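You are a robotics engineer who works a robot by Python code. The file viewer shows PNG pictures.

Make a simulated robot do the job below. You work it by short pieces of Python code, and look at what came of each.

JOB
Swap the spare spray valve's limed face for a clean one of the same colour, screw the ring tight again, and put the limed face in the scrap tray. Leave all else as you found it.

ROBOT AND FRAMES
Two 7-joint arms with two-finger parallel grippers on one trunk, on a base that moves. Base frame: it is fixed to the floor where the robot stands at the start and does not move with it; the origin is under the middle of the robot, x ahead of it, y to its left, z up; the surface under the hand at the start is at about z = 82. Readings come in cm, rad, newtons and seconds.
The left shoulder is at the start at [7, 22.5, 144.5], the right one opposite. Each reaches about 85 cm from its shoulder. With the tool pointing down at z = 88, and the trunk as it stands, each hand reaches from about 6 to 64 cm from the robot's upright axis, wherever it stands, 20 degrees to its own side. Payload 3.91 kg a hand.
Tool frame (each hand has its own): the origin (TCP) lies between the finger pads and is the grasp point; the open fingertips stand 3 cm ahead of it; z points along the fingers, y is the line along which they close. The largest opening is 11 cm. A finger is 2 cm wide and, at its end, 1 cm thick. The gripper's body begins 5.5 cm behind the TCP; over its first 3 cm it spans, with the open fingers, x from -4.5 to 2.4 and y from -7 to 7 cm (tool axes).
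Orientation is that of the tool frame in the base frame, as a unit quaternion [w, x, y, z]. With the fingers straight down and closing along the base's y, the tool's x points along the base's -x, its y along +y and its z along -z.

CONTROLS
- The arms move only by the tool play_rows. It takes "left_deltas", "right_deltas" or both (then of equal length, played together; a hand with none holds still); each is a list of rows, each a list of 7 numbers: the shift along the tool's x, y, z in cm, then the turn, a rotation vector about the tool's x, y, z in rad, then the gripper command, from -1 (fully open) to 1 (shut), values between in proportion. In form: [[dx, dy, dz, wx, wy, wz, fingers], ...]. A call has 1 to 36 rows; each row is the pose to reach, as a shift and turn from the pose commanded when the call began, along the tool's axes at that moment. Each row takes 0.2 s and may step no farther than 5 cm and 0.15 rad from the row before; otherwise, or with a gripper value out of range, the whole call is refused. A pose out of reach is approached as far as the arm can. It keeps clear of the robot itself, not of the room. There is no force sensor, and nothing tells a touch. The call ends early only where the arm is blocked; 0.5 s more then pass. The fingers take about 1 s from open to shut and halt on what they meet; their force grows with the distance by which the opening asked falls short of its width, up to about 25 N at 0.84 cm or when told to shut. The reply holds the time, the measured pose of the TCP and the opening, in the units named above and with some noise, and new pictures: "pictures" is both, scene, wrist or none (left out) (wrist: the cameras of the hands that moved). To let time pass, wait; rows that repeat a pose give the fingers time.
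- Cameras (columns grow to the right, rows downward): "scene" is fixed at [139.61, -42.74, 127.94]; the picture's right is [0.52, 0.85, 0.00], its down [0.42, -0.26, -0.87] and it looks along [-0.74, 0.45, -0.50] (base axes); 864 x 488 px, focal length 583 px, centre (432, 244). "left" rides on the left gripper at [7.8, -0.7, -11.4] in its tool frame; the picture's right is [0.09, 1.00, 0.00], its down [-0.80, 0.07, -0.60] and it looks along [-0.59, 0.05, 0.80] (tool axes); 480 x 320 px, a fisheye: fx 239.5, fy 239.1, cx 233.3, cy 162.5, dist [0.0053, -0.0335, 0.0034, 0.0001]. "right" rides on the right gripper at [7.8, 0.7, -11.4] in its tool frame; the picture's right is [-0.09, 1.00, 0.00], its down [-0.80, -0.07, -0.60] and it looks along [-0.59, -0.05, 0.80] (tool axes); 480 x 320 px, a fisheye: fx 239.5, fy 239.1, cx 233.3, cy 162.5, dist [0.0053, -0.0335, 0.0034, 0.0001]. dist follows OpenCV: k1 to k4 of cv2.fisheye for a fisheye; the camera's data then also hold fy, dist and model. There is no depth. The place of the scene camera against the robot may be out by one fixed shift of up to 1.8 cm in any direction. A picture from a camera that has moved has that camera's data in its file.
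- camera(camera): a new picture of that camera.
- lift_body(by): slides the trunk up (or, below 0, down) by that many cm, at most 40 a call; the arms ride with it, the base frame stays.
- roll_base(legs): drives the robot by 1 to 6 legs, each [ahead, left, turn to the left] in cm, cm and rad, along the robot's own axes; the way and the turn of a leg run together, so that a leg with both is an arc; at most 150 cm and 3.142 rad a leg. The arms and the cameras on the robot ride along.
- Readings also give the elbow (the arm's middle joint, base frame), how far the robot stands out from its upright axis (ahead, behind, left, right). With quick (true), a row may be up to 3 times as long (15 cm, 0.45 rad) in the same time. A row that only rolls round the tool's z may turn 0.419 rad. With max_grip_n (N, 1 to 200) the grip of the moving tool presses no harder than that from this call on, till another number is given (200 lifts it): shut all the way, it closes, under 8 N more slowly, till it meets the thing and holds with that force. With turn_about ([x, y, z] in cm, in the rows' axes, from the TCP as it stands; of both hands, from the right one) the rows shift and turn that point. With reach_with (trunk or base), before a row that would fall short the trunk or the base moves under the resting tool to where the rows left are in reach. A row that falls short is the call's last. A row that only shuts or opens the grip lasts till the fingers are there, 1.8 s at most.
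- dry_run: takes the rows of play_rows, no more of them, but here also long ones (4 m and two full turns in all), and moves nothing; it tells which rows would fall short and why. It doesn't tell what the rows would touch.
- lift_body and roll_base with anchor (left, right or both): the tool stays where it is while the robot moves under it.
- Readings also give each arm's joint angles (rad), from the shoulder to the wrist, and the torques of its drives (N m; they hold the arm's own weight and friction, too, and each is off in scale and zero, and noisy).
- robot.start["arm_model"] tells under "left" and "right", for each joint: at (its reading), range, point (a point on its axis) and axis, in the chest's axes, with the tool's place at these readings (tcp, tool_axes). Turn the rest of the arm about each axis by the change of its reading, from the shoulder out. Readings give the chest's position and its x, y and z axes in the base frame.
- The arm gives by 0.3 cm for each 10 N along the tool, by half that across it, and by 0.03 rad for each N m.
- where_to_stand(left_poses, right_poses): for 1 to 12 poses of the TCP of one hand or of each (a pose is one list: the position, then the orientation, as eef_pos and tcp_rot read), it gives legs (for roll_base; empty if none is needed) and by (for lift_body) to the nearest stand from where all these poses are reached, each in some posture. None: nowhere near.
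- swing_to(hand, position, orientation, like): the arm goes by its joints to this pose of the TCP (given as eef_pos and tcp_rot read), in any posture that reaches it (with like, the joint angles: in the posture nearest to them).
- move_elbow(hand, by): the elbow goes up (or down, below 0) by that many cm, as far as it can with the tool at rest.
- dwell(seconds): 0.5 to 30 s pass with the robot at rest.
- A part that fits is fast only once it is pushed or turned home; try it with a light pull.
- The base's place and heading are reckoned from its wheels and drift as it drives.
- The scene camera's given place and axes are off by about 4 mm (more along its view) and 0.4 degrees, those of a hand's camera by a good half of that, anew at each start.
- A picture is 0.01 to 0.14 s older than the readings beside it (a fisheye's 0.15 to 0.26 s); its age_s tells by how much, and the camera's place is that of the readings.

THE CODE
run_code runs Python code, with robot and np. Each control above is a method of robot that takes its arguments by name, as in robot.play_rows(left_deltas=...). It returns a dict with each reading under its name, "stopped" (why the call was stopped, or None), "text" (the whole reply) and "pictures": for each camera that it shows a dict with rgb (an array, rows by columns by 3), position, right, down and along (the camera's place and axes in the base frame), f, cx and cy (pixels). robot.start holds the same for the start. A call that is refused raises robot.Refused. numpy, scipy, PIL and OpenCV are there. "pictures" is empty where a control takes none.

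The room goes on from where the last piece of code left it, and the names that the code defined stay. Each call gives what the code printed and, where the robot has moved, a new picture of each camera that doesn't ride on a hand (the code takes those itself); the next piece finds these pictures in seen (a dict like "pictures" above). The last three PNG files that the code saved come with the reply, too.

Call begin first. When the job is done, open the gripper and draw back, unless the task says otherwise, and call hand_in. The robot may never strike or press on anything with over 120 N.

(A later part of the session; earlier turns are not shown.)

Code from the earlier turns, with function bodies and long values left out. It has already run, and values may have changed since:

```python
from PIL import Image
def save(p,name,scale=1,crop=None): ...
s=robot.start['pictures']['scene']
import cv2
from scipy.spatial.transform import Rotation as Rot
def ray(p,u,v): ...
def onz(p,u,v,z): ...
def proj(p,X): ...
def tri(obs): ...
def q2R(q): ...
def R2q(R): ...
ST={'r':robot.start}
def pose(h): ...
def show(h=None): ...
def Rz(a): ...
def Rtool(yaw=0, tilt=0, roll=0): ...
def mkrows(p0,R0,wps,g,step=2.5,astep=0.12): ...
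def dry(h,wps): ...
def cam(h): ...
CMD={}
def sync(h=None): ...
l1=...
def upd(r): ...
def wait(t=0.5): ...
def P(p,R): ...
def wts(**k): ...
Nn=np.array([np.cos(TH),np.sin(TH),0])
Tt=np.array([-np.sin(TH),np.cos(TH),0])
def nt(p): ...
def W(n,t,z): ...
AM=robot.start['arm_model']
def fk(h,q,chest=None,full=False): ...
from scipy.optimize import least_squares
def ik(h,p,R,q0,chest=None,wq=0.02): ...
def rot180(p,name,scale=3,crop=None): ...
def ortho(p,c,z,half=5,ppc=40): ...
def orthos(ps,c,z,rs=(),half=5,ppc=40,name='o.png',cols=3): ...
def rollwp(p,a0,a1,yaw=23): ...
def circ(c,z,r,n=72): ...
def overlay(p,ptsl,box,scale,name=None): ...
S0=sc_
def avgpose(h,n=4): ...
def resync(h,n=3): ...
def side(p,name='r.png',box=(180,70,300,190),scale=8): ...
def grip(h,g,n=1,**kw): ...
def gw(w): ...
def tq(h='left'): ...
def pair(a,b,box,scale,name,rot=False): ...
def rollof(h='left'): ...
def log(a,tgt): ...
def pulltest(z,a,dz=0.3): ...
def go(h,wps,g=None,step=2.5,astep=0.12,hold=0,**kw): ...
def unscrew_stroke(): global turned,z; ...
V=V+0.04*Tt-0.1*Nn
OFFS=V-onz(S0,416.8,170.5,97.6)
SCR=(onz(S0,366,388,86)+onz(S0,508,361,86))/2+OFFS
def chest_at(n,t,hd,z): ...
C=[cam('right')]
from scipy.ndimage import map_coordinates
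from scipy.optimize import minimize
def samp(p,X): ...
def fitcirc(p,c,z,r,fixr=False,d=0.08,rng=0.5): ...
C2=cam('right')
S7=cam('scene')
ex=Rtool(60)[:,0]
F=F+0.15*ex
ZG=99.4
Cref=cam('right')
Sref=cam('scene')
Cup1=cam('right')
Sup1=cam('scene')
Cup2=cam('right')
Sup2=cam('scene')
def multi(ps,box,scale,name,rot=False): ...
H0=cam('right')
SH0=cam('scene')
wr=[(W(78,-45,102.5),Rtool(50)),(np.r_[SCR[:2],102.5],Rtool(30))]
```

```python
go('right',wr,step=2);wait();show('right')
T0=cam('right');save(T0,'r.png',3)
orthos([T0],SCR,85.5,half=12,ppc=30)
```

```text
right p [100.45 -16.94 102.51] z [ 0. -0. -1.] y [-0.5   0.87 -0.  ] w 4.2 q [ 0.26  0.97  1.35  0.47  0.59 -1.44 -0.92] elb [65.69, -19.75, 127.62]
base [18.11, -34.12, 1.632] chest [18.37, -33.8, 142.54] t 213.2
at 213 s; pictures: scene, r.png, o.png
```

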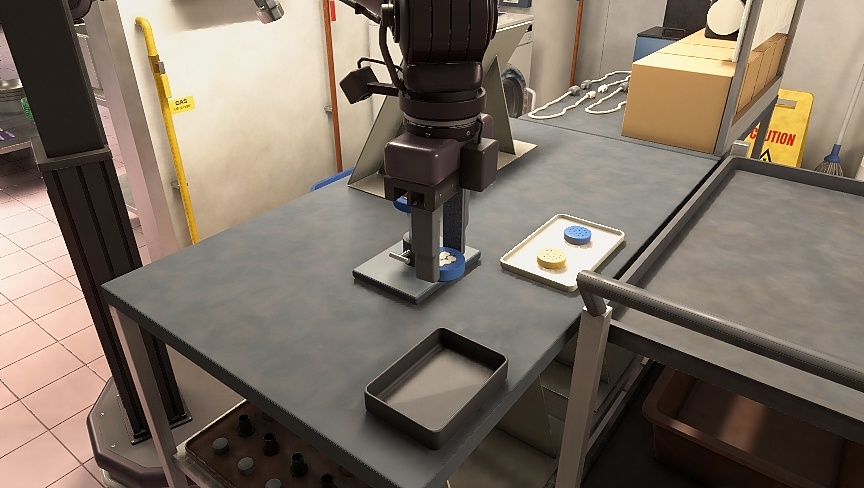

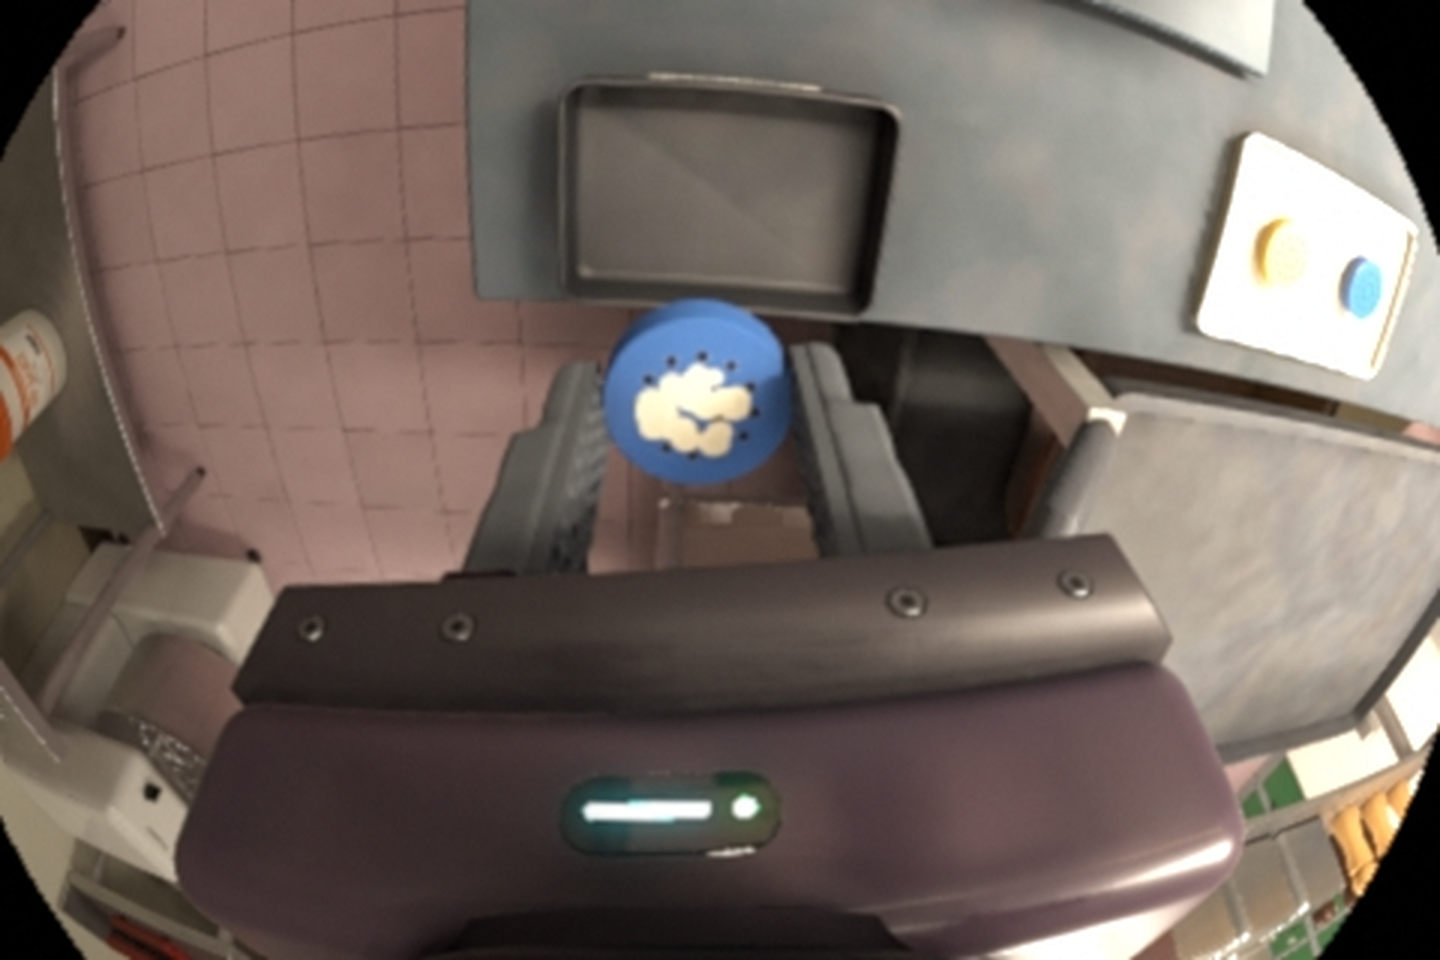

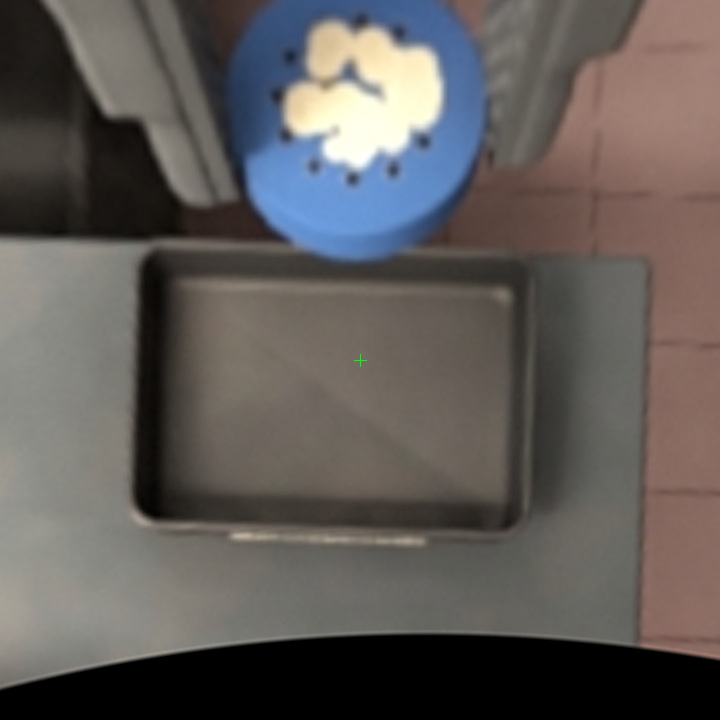

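```python
SCR2=SCR-0.95*Nn+0.85*Tt
go('right',[(np.r_[SCR2[:2],102.5],Rtool(23))])
def lift(by):
    c0=np.array(ST['r']['chest position'])
    r=upd(robot.lift_body(by=by))
    for h in CMD: CMD[h]=(CMD[h][0]+[0,0,by],CMD[h][1])
    print('lift',np.array(r['chest position'])-c0,'dev R',pose('right')[0]-CMD['right'][0],'L',pose('left')[0]-CMD['left'][0])
lift(-12);wait();show()
T1=cam('right');save(T1,'r.png',3);ST1=cam('scene')
print('corner',tri([(T0,477/3-.33,298/3-.33),(C[0],101/3-.33,322/3-.33)]))
print('blue',tri([(T0,1364/3-.33,288/3-.33),(dict(S0,position=S0['position']+OFFS),577.5,231.5)]))
save(ST1,'s.png',5,(350,280,530,460))
```

```text
lift [ -0.05   0.03 -12.04] dev R [0.14 0.02 0.18] L [0.07 0.05 0.17]
left p [-4.49  1.21 97.6 ] z [-0.02  0.38 -0.93] y [-1.   -0.05 -0.  ] w 5.74 q [-0.45 -0.07  0.04  2.44 -0.34 -1.6   0.26] elb [-2.43, -39.27, 103.03]
right p [ 99.14 -16.55  90.6 ] z [-0.01 -0.   -1.  ] y [-0.39  0.92  0.  ] w 4.2 q [ 0.26  0.92  1.32  0.55  0.69 -1.48 -0.89] elb [64.92, -19.22, 114.43]
base [18.11, -34.12, 1.632] chest [18.29, -33.7, 130.5] t 216.4
corner [109.06 -24.88  81.59]
blue [82.01 20.1  83.8 ]
at 216 s; pictures: scene, r.png, s.png
```

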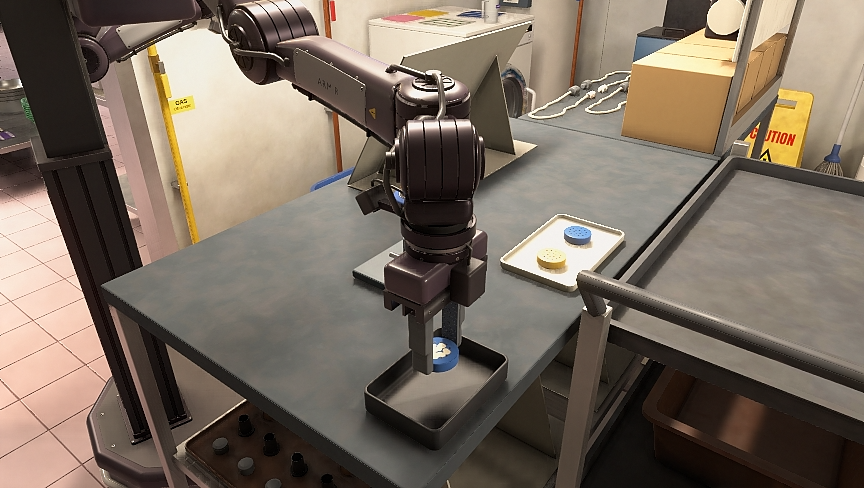

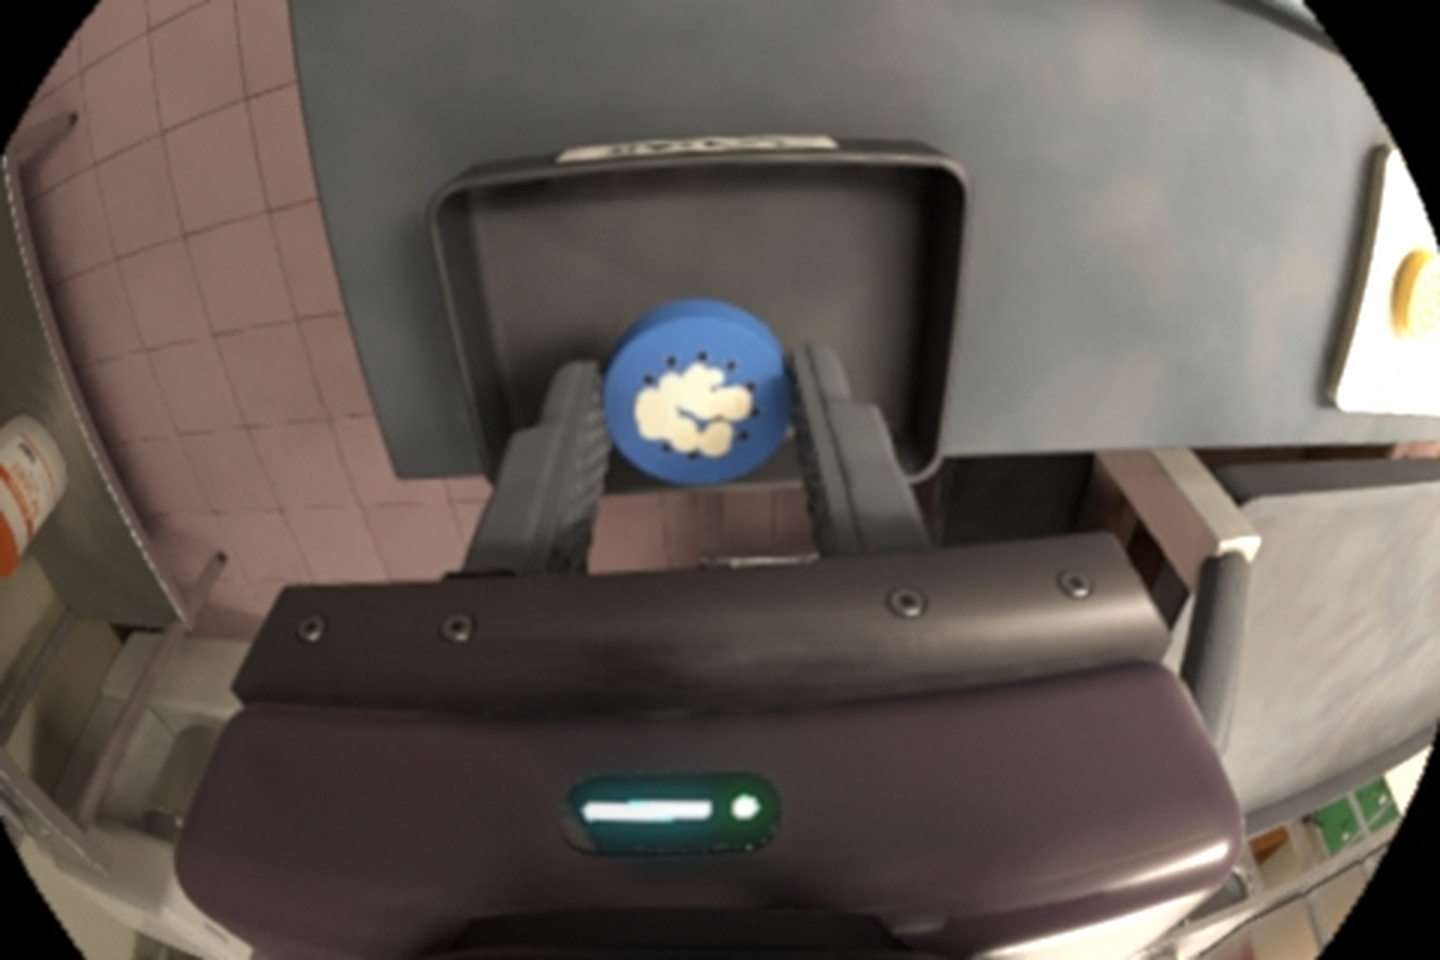

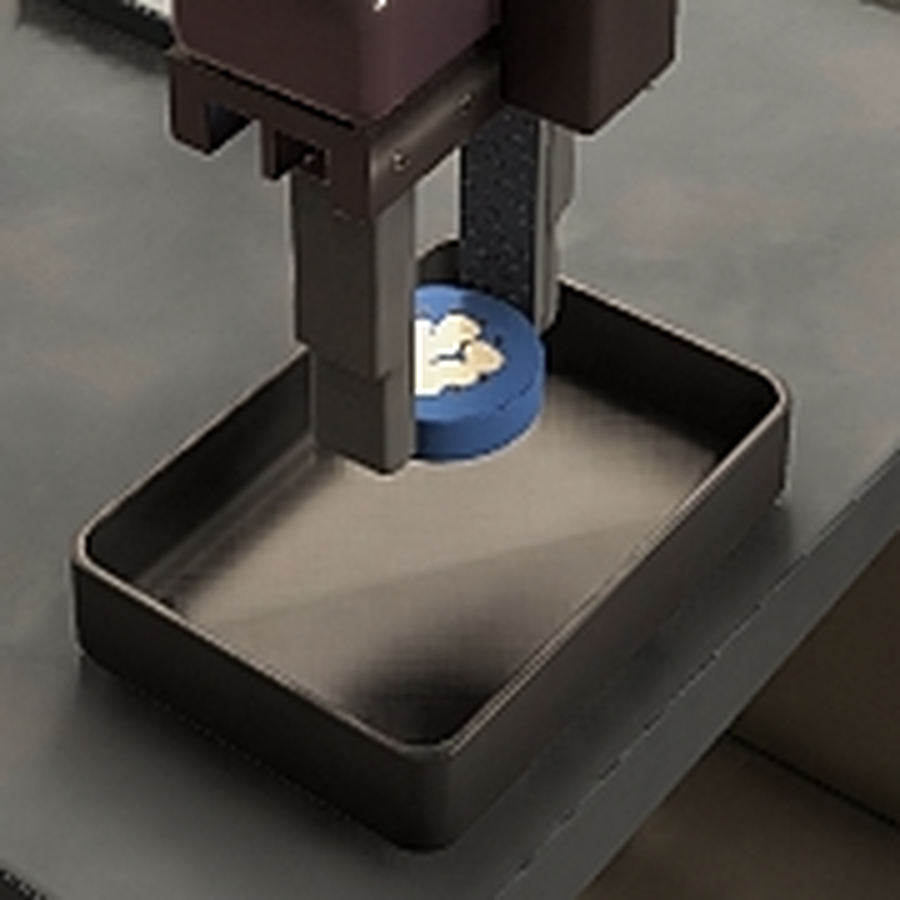

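```python
lift(-3)
for zz in (86.8,86.4,86.1,85.8):
    go('right',[(np.r_[SCR2[:2],zz],Rtool(23))],step=0.4,hold=1)
    print(zz,pose('right')[0]-CMD['right'][0],tq('right'))
    if pose('right')[0][2]-zz>0.42: break
T2=cam('right');ST2=cam('scene')
multi([T1,T2],(180,70,300,190),5,'r.png');save(ST2,'s.png',5,(350,280,530,460))
```

```text
lift [ 0.   -0.05 -3.07] dev R [0.13 0.02 0.12] L [0.11 0.05 0.17]
86.8 [0.02 0.   0.04] [ 1.89 19.42  0.05 11.45 -0.02 -0.03 -0.03]
86.4 [ 0.03 -0.07  0.17] [ 1.45 18.57  0.46 11.48 -0.03 -0.05 -0.16]
86.1 [ 0.2  -0.04  0.08] [ 1.67 18.64  0.31 11.58  0.04 -0.03 -0.03]
85.8 [0.21 0.1  0.28] [ 1.77 17.21  0.63 10.19  0.    0.23 -0.04]
at 220 s; pictures: scene, r.png, s.png
```

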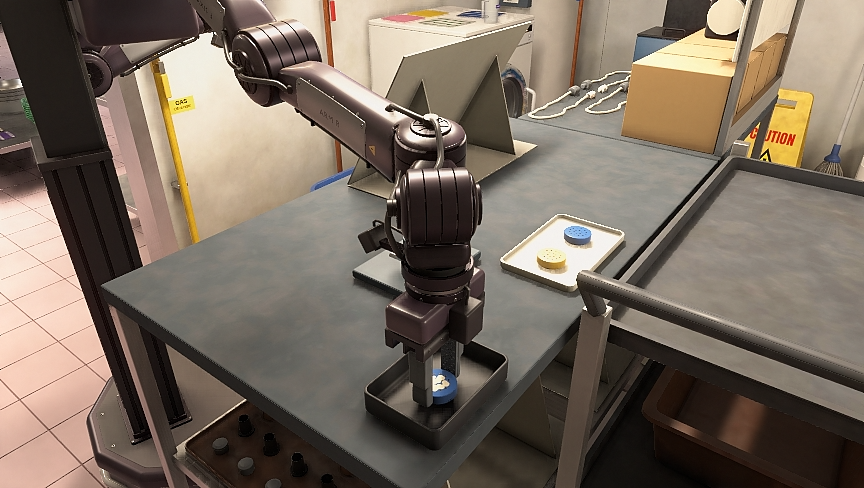

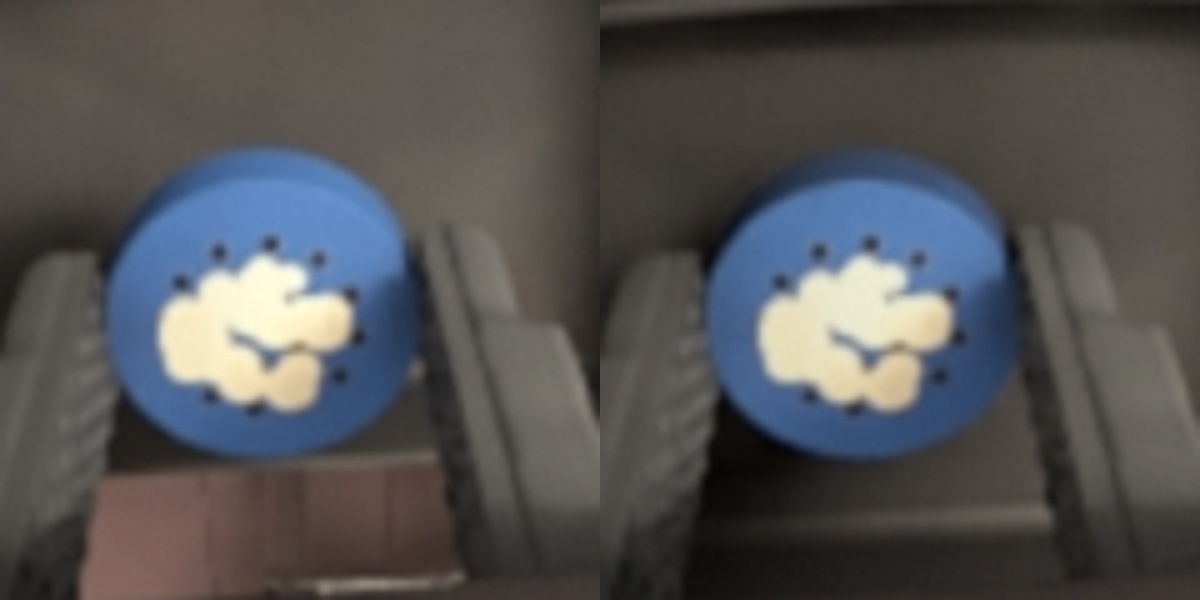

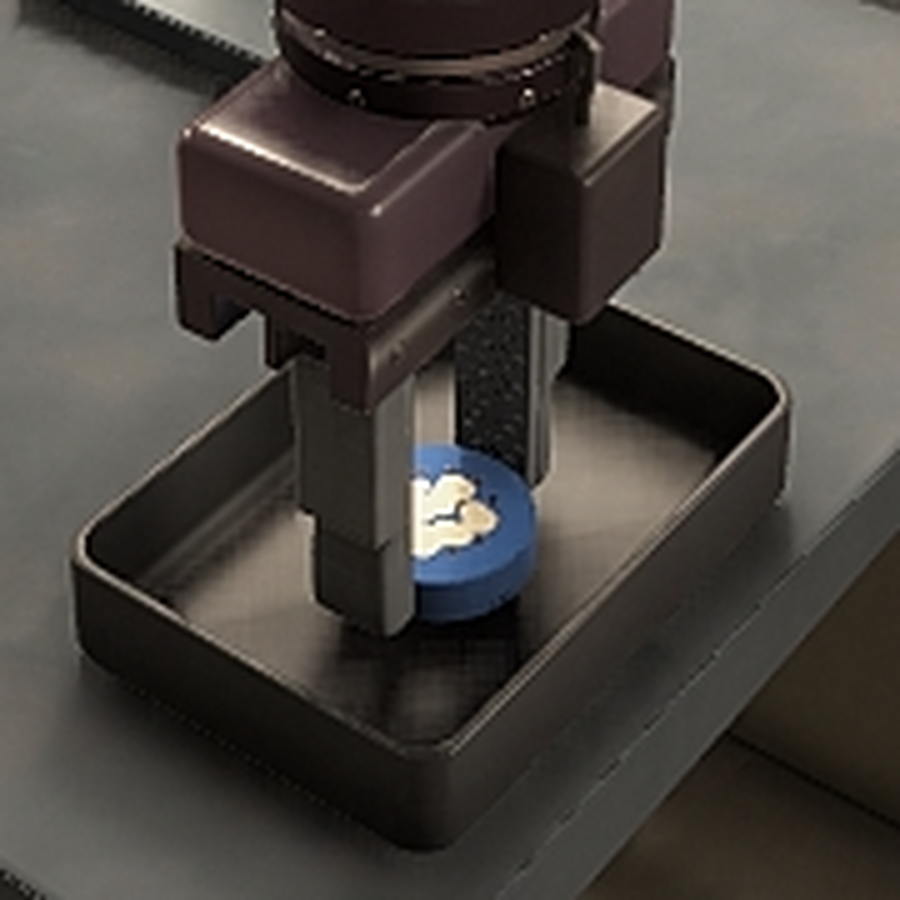

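```python
go('right',[(np.r_[SCR2[:2],86.0],Rtool(23))],hold=1)
grip('right',gw(6.5),n=2);wait()
go('right',[(np.r_[SCR2[:2],90],Rtool(23))],step=1.0)
lift(6);wait()
T3=cam('right');save(T3,'r.png',2)
BL=np.array([82.0,20.1,83.8])
wr=[(W(84,-40,100),Rtool(45)),(W(83,-25,100),Rtool(70)),(np.r_[BL[:2],100],Rtool(90))]
print(dry('right',wr));show('right')
```

```text
lift [-0.04  0.15  6.01] dev R [-0.    0.09 -0.02] L [0.1  0.07 0.23]
every row is in reach
right p [ 99.08 -16.45  96.04] z [-0. -0. -1.] y [-0.39  0.92 -0.  ] w 6.47 q [ 0.24  0.92  1.28  0.62  0.75 -1.57 -0.92] elb [64.56, -19.84, 117.5]
base [18.11, -34.12, 1.632] chest [18.29, -33.65, 133.47] t 225.4
at 225 s; pictures: scene, r.png
```

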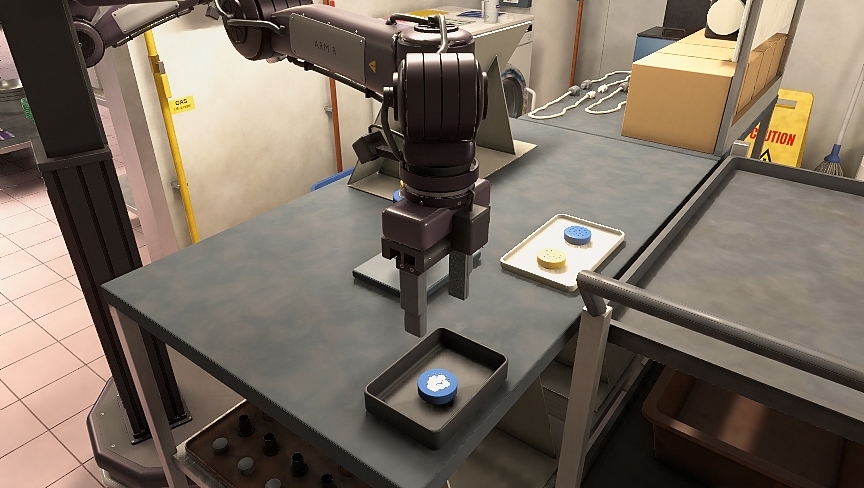

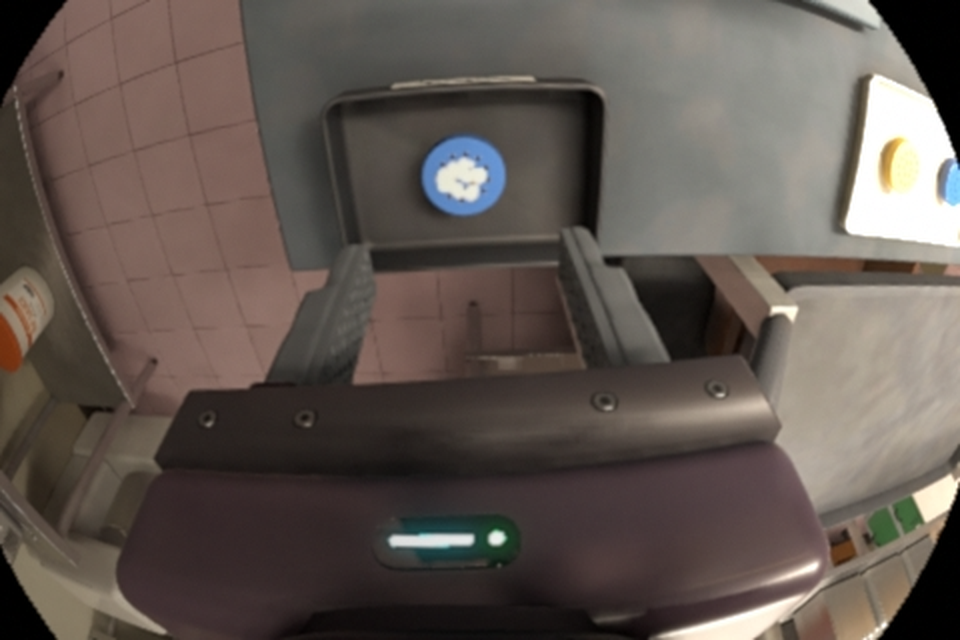

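```python
go('right',wr,step=2.5);wait();show('right')
def armpts(h='right'):
    print([list(np.round(nt(x),1)) for x in fk(h,ST['r'][h+'_joint angles'],None,True)[2][[1,3,4,5]]])
armpts()
U0=cam('right');save(U0,'r.png',3)
print(fitcirc(U0,BL,83.7,2.12,d=0.15,rng=1.0))
orthos([U0],BL,83.7,rs=(2.12,),half=12,ppc=30)
```

```text
right p [ 82.14  20.23 100.15] z [-0.01 -0.   -1.  ] y [-1.   -0.01  0.01] w 6.47 q [ 0.83  0.62  0.47  0.66  0.34 -1.65 -1.04] elb [57.15, -5.8, 118.66]
base [18.11, -34.12, 1.632] chest [18.04, -33.65, 133.5] t 231.0
[[np.float64(26.9), np.float64(-39.3), np.float64(133.5)], [np.float64(50.3), np.float64(-27.7), np.float64(118.6)], [np.float64(75.8), np.float64(-14.8), np.float64(118.7)], [np.float64(83.2), np.float64(-13.7), np.float64(119.3)]]
(array([81.83, 20.82,  2.19]), np.float64(10.864465267698339))
at 231 s; pictures: scene, r.png, o.png
```

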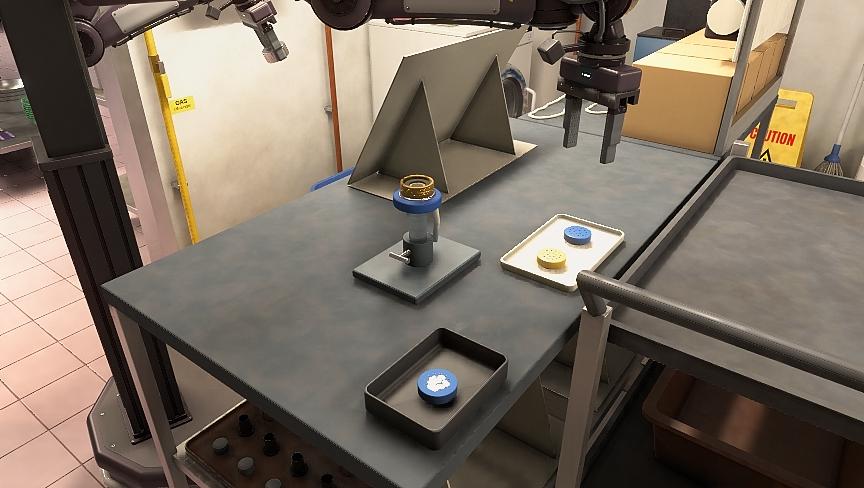

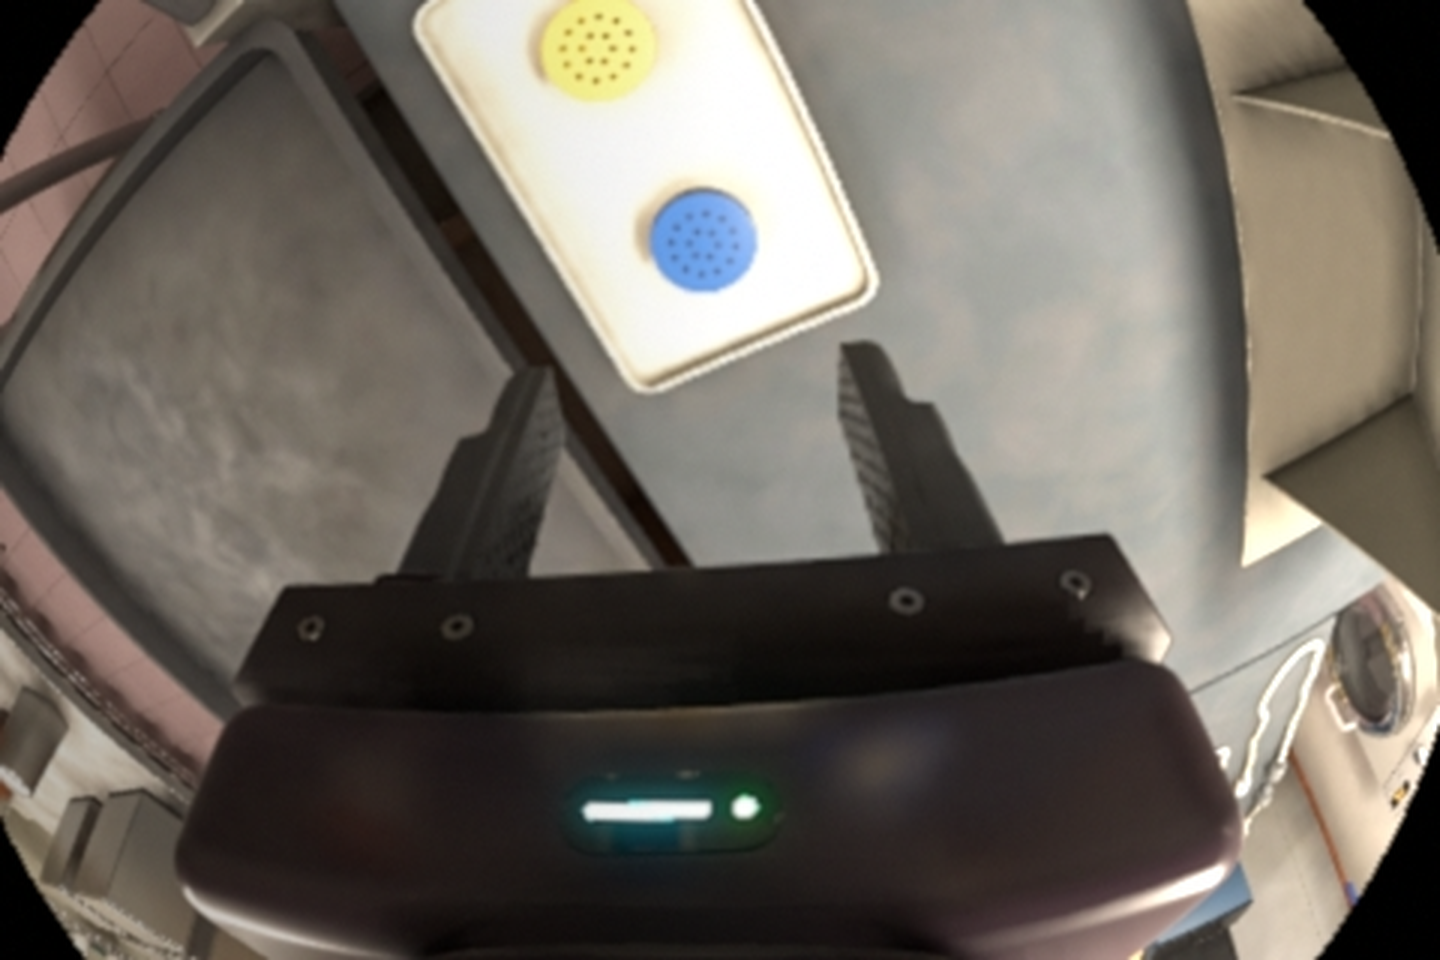

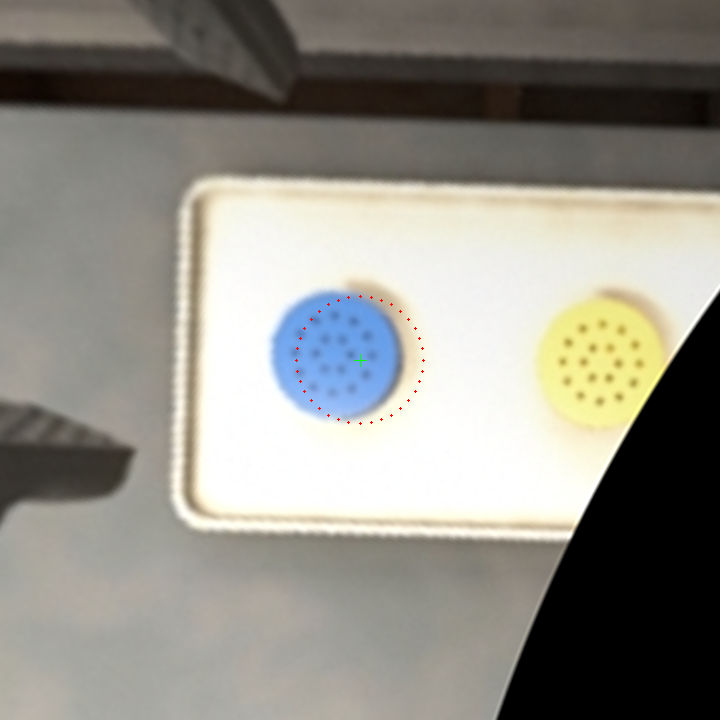

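```python
SHC=tri([(s,404,57),(l1,479-1290/3,319-484/3)]);print('sheet corner',nt(SHC))
def clearance(h='right',q=None,ch=None):
    pts=fk(h,q if q is not None else ST['r'][h+'_joint angles'],ch,True)[2][[1,3,4,5]]
    edge=np.array([W(38.8,-17.8,82)*(1-a)+SHC*a for a in np.linspace(0,1,30)]+[SHC+Tt*a for a in range(0,30,2)])
    seg=np.vstack([np.linspace(pts[i],pts[i+1],25) for i in range(3)])
    return np.linalg.norm(seg[:,None]-edge[None],axis=2).min(),nt(pts[1])
print(clearance())
BL=np.array([81.83,20.9,83.7])
go('right',[(np.r_[BL[:2],96],Rtool(90))],g=gw(6.0));print(clearance());show('right')
r=upd(robot.move_elbow(hand='right',by=3));show('right');print(clearance())
```

```text
sheet corner [ 53.38 -19.08 108.12]
(np.float64(12.258634232719745), array([ 50.3 , -27.69, 118.61]))
(np.float64(12.17273314004301), array([ 50.84, -26.85, 119.76]))
right p [81.76 21.02 96.11] z [ 0.  0. -1.] y [-1.   -0.01 -0.  ] w 6.02 q [ 0.9   0.62  0.46  0.47  0.35 -1.5  -1.05] elb [57.15, -4.79, 119.53]
base [18.11, -34.12, 1.632] chest [18.27, -33.65, 133.31] t 232.4
right p [81.84 21.   96.25] z [-0. -0. -1.] y [-1.   -0.01  0.  ] w 6.02 q [ 1.    0.63  0.46  0.32  0.53 -1.41 -1.23] elb [57.22, -3.87, 122.36]
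base [18.11, -34.12, 1.632] chest [18.3, -33.54, 133.62] t 233.2
(np.float64(13.765739736942084), array([ 51.48, -25.76, 122.23]))
at 233 s; pictures: scene
```

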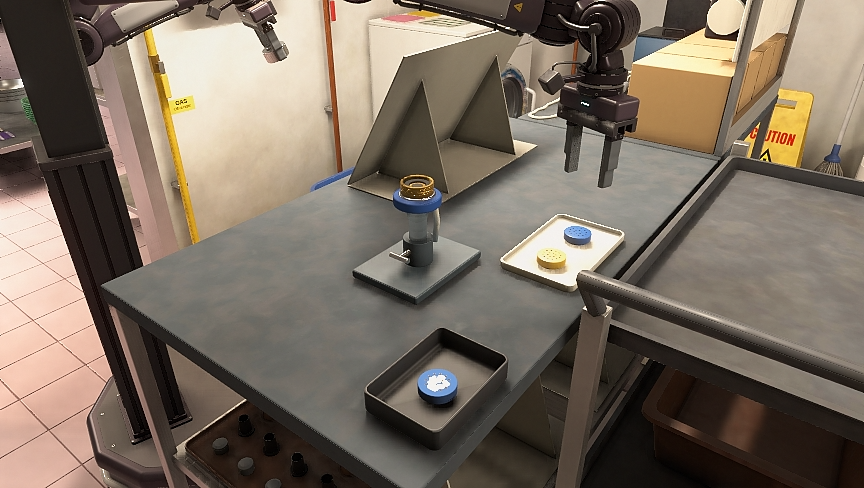

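```python
def ik3(h,p,R,q0,ch,q3):
    rg=np.array(AM[h]['range']);q0=np.clip(np.array(q0,float),rg[:,0]+1e-3,rg[:,1]-1e-3)
    def f(q):
        pp,RR=fk(h,q,ch)
        return np.r_[pp-p,30*Rot.from_matrix(RR@R.T).as_rotvec(),10*(q[2]-q3)]
    s_=least_squares(f,q0,bounds=(rg[:,0],rg[:,1]))
    return s_.x,np.linalg.norm(s_.fun[:6])
c0=np.array(ST['r']['chest position']);C0=np.array(ST['r']['chest axes']).T
for zc in (126,123,120,116):
    ch=(np.r_[c0[:2],zc],C0)
    for rng in (np.arange(0.5,-2.6,-0.3),np.arange(0.5,2.6,0.3)):
        q=np.array([0.85,0.62,0.47,0.66,0.34,-1.65,-1.04])
        for q3 in rng:
            q,e=ik3('right',np.r_[BL[:2],86.1],Rtool(90),q,ch,q3)
            if e<0.1:
                cl=clearance('right',q,ch);print(zc,q,'clear %.1f'%cl[0],cl[1])
```

```text
123 [ 0.83  0.66  0.5   0.52 -0.14 -1.53 -0.61] clear 7.6 [ 51.28 -28.42 108.7 ]
123 [ 1.08  0.81  0.2   0.12 -0.64 -1.3  -0.13] clear 11.1 [ 54.19 -28.79 115.07]
123 [ 0.83  0.66  0.5   0.52 -0.14 -1.53 -0.61] clear 7.6 [ 51.28 -28.42 108.7 ]
120 [ 0.83  0.64  0.5   0.63  0.01 -1.62 -0.74] clear 7.6 [ 50.85 -28.06 105.27]
120 [ 0.83  0.64  0.5   0.63  0.01 -1.62 -0.74] clear 7.6 [ 50.85 -28.06 105.27]
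116 [ 0.84  0.64  0.5   0.72 -0.03 -1.72 -0.71] clear 8.6 [ 51.04 -28.06 101.58]
116 [ 0.84  0.64  0.5   0.72 -0.03 -1.72 -0.71] clear 8.6 [ 51.04 -28.06 101.58]
at 233 s; pictures: none, as the robot has not moved
```

```python
def ik5(h,p,R,q0,ch,q5):
    rg=np.array(AM[h]['range']);q0=np.clip(np.array(q0,float),rg[:,0]+1e-3,rg[:,1]-1e-3)
    def f(q):
        pp,RR=fk(h,q,ch)
        return np.r_[pp-p,30*Rot.from_matrix(RR@R.T).as_rotvec(),10*(q[4]-q5)]
    s_=least_squares(f,q0,bounds=(rg[:,0],rg[:,1]))
    return s_.x,np.linalg.norm(s_.fun[:6])
for (n,t,hd) in ((3.3,-38.5,93.5),(5.3,-42,100),(5.3,-45,100)):
  for zc in (123,119):
    ch=chest_at(n,t,hd,zc);ch=(ch[0]-ch[1]@[0.45,0,0],ch[1])
    q=np.array([0.85,0.62,0.47,0.66,0.34,-1.65,-1.04])
    for q5 in (0.3,0,-0.3,-0.6,-0.9):
        q,e=ik5('right',np.r_[BL[:2],86.1],Rtool(90),q,ch,q5)
        if e<0.1:
            cl=clearance('right',q,ch);print((n,t,hd),zc,q,'clear %.1f'%cl[0],cl[1])
```

```text
(3.3, -38.5, 93.5) 123 [ 0.92  0.64  0.46  0.43  0.3  -1.48 -1.  ] clear 5.9 [ 50.95 -26.78 110.12]
(3.3, -38.5, 93.5) 123 [ 0.86  0.66  0.48  0.48  0.   -1.51 -0.73] clear 7.0 [ 51.06 -27.94 109.29]
(3.3, -38.5, 93.5) 123 [ 0.87  0.7   0.46  0.43 -0.3  -1.48 -0.46] clear 8.4 [ 51.89 -28.76 110.13]
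(3.3, -38.5, 93.5) 123 [ 1.07  0.81  0.22  0.12 -0.6  -1.31 -0.18] clear 10.9 [ 53.85 -28.77 115.01]
(3.3, -38.5, 93.5) 119 [ 0.88  0.63  0.44  0.59  0.3  -1.62 -0.99] clear 6.6 [ 50.74 -27.17 105.37]
(3.3, -38.5, 93.5) 119 [ 0.84  0.65  0.49  0.62 -0.   -1.63 -0.73] clear 7.7 [ 50.84 -28.04 104.83]
(3.3, -38.5, 93.5) 119 [ 0.85  0.68  0.52  0.59 -0.3  -1.62 -0.47] clear 8.6 [ 51.45 -28.68 105.38]
(3.3, -38.5, 93.5) 119 [ 0.92  0.75  0.47  0.45 -0.6  -1.56 -0.2 ] clear 9.3 [ 52.73 -29.27 107.46]
(5.3, -42, 100) 123 [ 0.74  0.65  0.58  0.63  0.3  -1.57 -0.97] clear 6.8 [ 51.13 -27.91 107.04]
(5.3, -42, 100) 123 [ 0.7   0.66  0.63  0.66 -0.   -1.59 -0.71] clear 8.0 [ 51.27 -28.86 106.55]
(5.3, -42, 100) 123 [ 0.7   0.7   0.65  0.63 -0.3  -1.57 -0.44] clear 9.1 [ 51.96 -29.55 107.05]
(5.3, -42, 100) 123 [ 0.74  0.77  0.61  0.51 -0.6  -1.51 -0.17] clear 10.1 [ 53.34 -30.11 108.85]
(5.3, -42, 100) 119 [ 0.73  0.66  0.56  0.74  0.3  -1.69 -0.96] clear 8.1 [ 51.29 -28.22 103.03]
(5.3, -42, 100) 119 [ 0.7   0.66  0.63  0.77 -0.   -1.69 -0.71] clear 9.0 [ 51.32 -28.84 102.63]
(5.3, -42, 100) 119 [ 0.71  0.69  0.68  0.74 -0.3  -1.69 -0.45] clear 9.6 [ 51.8  -29.24 103.03]
(5.3, -42, 100) 119 [ 0.74  0.74  0.69  0.65 -0.6  -1.66 -0.19] clear 10.2 [ 52.84 -29.63 104.36]
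(5.3, -42, 100) 119 [ 0.84  0.84  0.57  0.45 -0.9  -1.55  0.1 ] clear 10.9 [ 54.73 -30.19 107.51]
(5.3, -45, 100) 123 [ 0.9   0.67  0.49  0.42  0.3  -1.48 -0.93] clear 7.9 [ 52.   -28.97 110.18]
(5.3, -45, 100) 123 [ 0.84  0.69  0.52  0.48  0.   -1.51 -0.66] clear 9.1 [ 52.19 -30.12 109.33]
(5.3, -45, 100) 123 [ 0.85  0.74  0.5   0.42 -0.3  -1.48 -0.39] clear 10.4 [ 53.07 -30.89 110.19]
(5.3, -45, 100) 119 [ 0.86  0.67  0.47  0.58  0.3  -1.62 -0.92] clear 8.5 [ 51.8  -29.37 105.41]
(5.3, -45, 100) 119 [ 0.82  0.68  0.53  0.62 -0.   -1.63 -0.66] clear 9.7 [ 51.97 -30.24 104.86]
(5.3, -45, 100) 119 [ 0.83  0.71  0.56  0.58 -0.3  -1.62 -0.4 ] clear 10.5 [ 52.62 -30.84 105.42]
(5.3, -45, 100) 119 [ 0.89  0.78  0.51  0.45 -0.6  -1.56 -0.13] clear 11.4 [ 53.94 -31.34 107.51]
at 233 s; pictures: none, as the robot has not moved
```

```python
go('right',[(np.r_[BL[:2],99.5],Rtool(90))])
go('right',[(np.r_[BL[:2],99.5],Rtool(150))]);show('right');print(clearance())
ch=(np.array(ST['r']['chest position']),np.array(ST['r']['chest axes']).T)
q,e=ik5('right',np.r_[BL[:2],99.5],Rtool(150),ST['r']['right_joint angles'],ch,-0.45);print(q,e)
for dz in (0,-5,-8,-10,-13.4): print(dz,clearance('right',q,(ch[0]+[0,0,dz],ch[1])),clearance('right',None,(ch[0]+[0,0,dz],ch[1]))[0])
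```

```text
right p [81.78 20.83 99.48] z [ 0. -0. -1.] y [-0.49 -0.87  0.  ] w 6.02 q [ 0.84  0.62  0.46  0.63  0.25 -1.63 -2.  ] elb [57.15, -5.48, 118.94]
base [18.11, -34.12, 1.632] chest [18.22, -33.56, 133.42] t 236.1
(np.float64(12.262918600897487), array([ 50.56, -27.49, 118.78]))
[ 0.86  0.7   0.51  0.53 -0.45 -1.58 -1.38] 4.597946996015275e-12
0 (np.float64(14.573975886651661), array([ 52.03, -29.04, 120.12])) 12.262918600897487
-5 (np.float64(10.999234165631139), array([ 52.03, -29.04, 115.12])) 8.348909891717776
-8 (np.float64(9.477711469157269), array([ 52.03, -29.04, 112.12])) 6.730480713938205
-10 (np.float64(8.88682713062076), array([ 52.03, -29.04, 110.12])) 6.247353051317674
-13.4 (np.float64(8.881917328839455), array([ 52.03, -29.04, 106.72])) 6.759435416365361
at 236 s; pictures: scene
```

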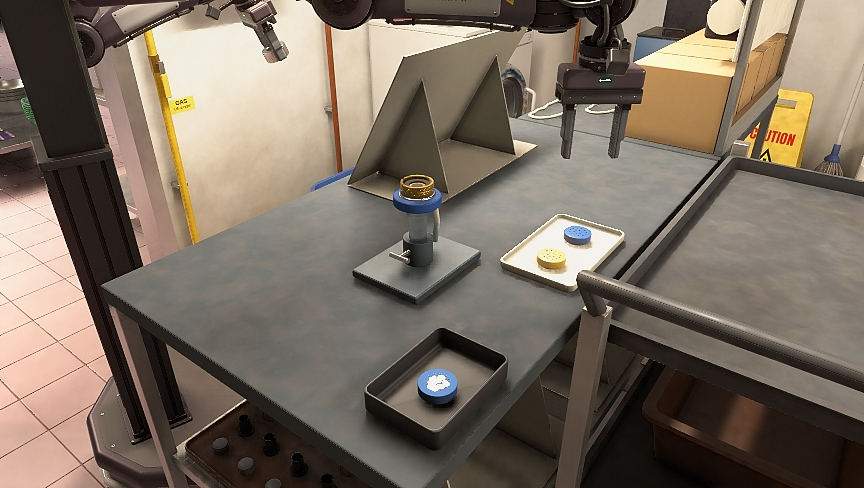

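```python
YB=50
q,e=ik5('right',np.r_[BL[:2],100.5],Rtool(YB),ST['r']['right_joint angles'],ch,-0.55);print(q,e)
print([round(clearance('right',q,(ch[0]+[0,0,dz],ch[1]))[0],1) for dz in (0,-5,-8,-10,-14.4)])
r=upd(robot.swing_to(hand='right',position=[float(BL[0]),float(BL[1]),100.5],orientation=R2q(Rtool(YB)),like=[float(x) for x in q]))
CMD['right']=(np.r_[BL[:2],100.5],Rtool(YB));show('right');print(clearance())
lift(-6);wait();print(clearance());show('right')
U1=cam('right');SU1=cam('scene')
print(fitcirc(U1,BL,83.7,2.12,d=0.12,rng=0.6))
orthos([U1],BL,83.7,rs=(2.12,),half=8,ppc=40)
```

```text
[ 0.88  0.72  0.51  0.52 -0.55 -1.59  0.45] 2.8192271150595042e-14
[np.float64(15.4), np.float64(11.7), np.float64(10.0), np.float64(9.3), np.float64(9.2)]
right p [ 81.95  20.93 100.37] z [ 0.  0. -1.] y [-0.77  0.64 -0.  ] w 6.02 q [ 0.85  0.7   0.54  0.57 -0.51 -1.61  0.41] elb [59.14, -6.78, 119.91]
base [18.11, -34.12, 1.632] chest [18.21, -33.58, 133.52] t 239.3
(np.float64(14.81635007263183), array([ 52.  , -29.22, 120.08]))
lift [-0.02 -0.06 -6.06] dev R [-0.01  0.05  0.04] L [0.08 0.04 0.16]
(np.float64(10.917678180868906), array([ 52.14, -29.33, 114.32]))
right p [81.75 20.95 94.54] z [ 0. -0. -1.] y [-0.77  0.64 -0.  ] w 6.02 q [ 0.86  0.71  0.53  0.55 -0.55 -1.61  0.44] elb [59.15, -6.26, 114.17]
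base [18.11, -34.12, 1.632] chest [18.19, -33.65, 127.47] t 241.1
(array([81.91, 20.74,  2.14]), np.float64(10.019601929892072))
at 241 s; pictures: scene, o.png
```

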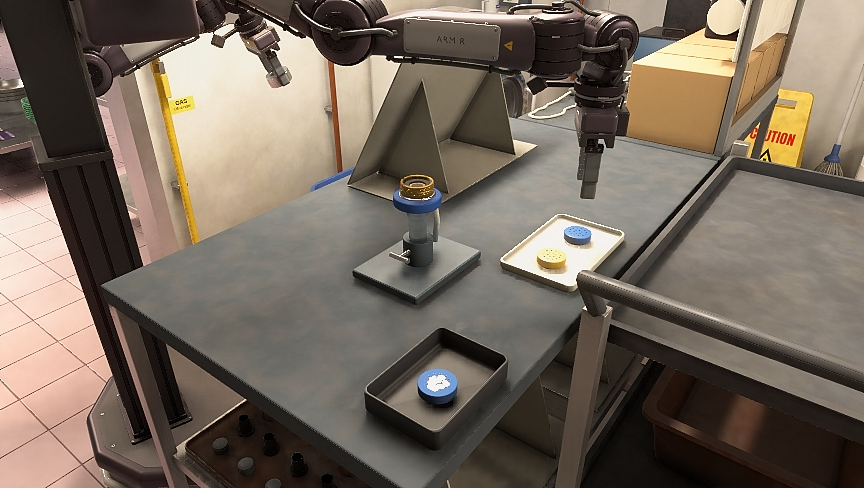

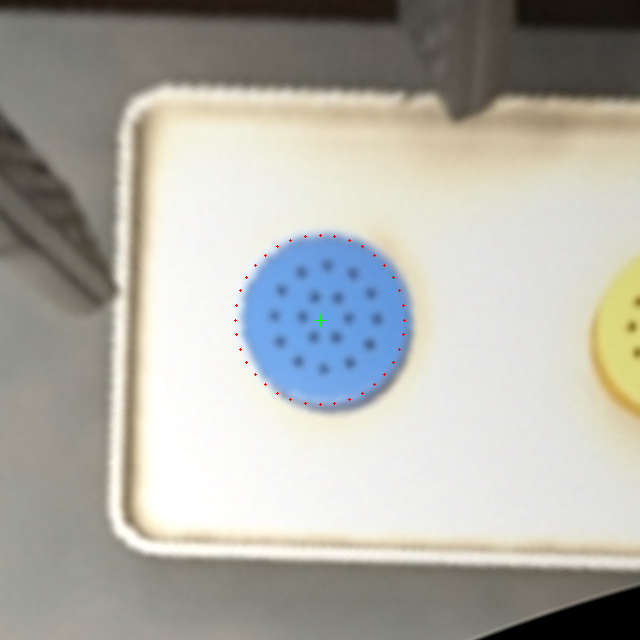

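```python
def sheetshift(Sx,box=(340,165,400,200)):
    a=cv2.cvtColor(S0['rgb'][box[1]:box[3],box[0]:box[2]],cv2.COLOR_RGB2GRAY).astype(np.float32)
    b=cv2.cvtColor(Sx['rgb'][box[1]:box[3],box[0]:box[2]],cv2.COLOR_RGB2GRAY).astype(np.float32)
    return np.round(cv2.phaseCorrelate(a,b)[0],2)
for d in (-3,-3):
    lift(d);Sx=cam('scene');print(clearance(),sheetshift(Sx),tq('right'))
wait();U2=cam('right');SU2=cam('scene');show('right')
print(fitcirc(U2,BL,83.7,2.12,d=0.1,rng=0.6))
orthos([U2],BL,83.7,rs=(2.12,),half=8,ppc=40);save(SU2,'s.png',8,(530,170,640,270))
```

```text
lift [-0.02  0.09 -2.92] dev R [-0.02 -0.13  0.07] L [0.14 0.   0.39]
(np.float64(9.54815518679747), array([ 52.16, -29.24, 111.42])) [ 0.01 -0.31] [ 9.71  9.61  0.85 11.54  0.18 -0.02 -0.15]
lift [ 0.11 -0.19 -2.76] dev R [0.11 0.   0.06] L [0.12 0.05 0.31]
(np.float64(9.288677646212996), array([ 52.21, -29.49, 108.68])) [ 0.03 -0.31] [ 9.47  9.85  0.99 11.52  0.2  -0.03 -0.13]
right p [81.94 20.92 88.51] z [ 0. -0. -1.] y [-0.77  0.64 -0.  ] w 6.02 q [ 0.86  0.71  0.53  0.54 -0.55 -1.6   0.45] elb [59.19, -6.46, 108.45]
base [18.11, -34.12, 1.632] chest [18.28, -33.72, 121.79] t 243.7
(array([81.77, 20.71,  2.13]), np.float64(10.623817674860279))
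at 244 s; pictures: scene, o.png, s.png
```

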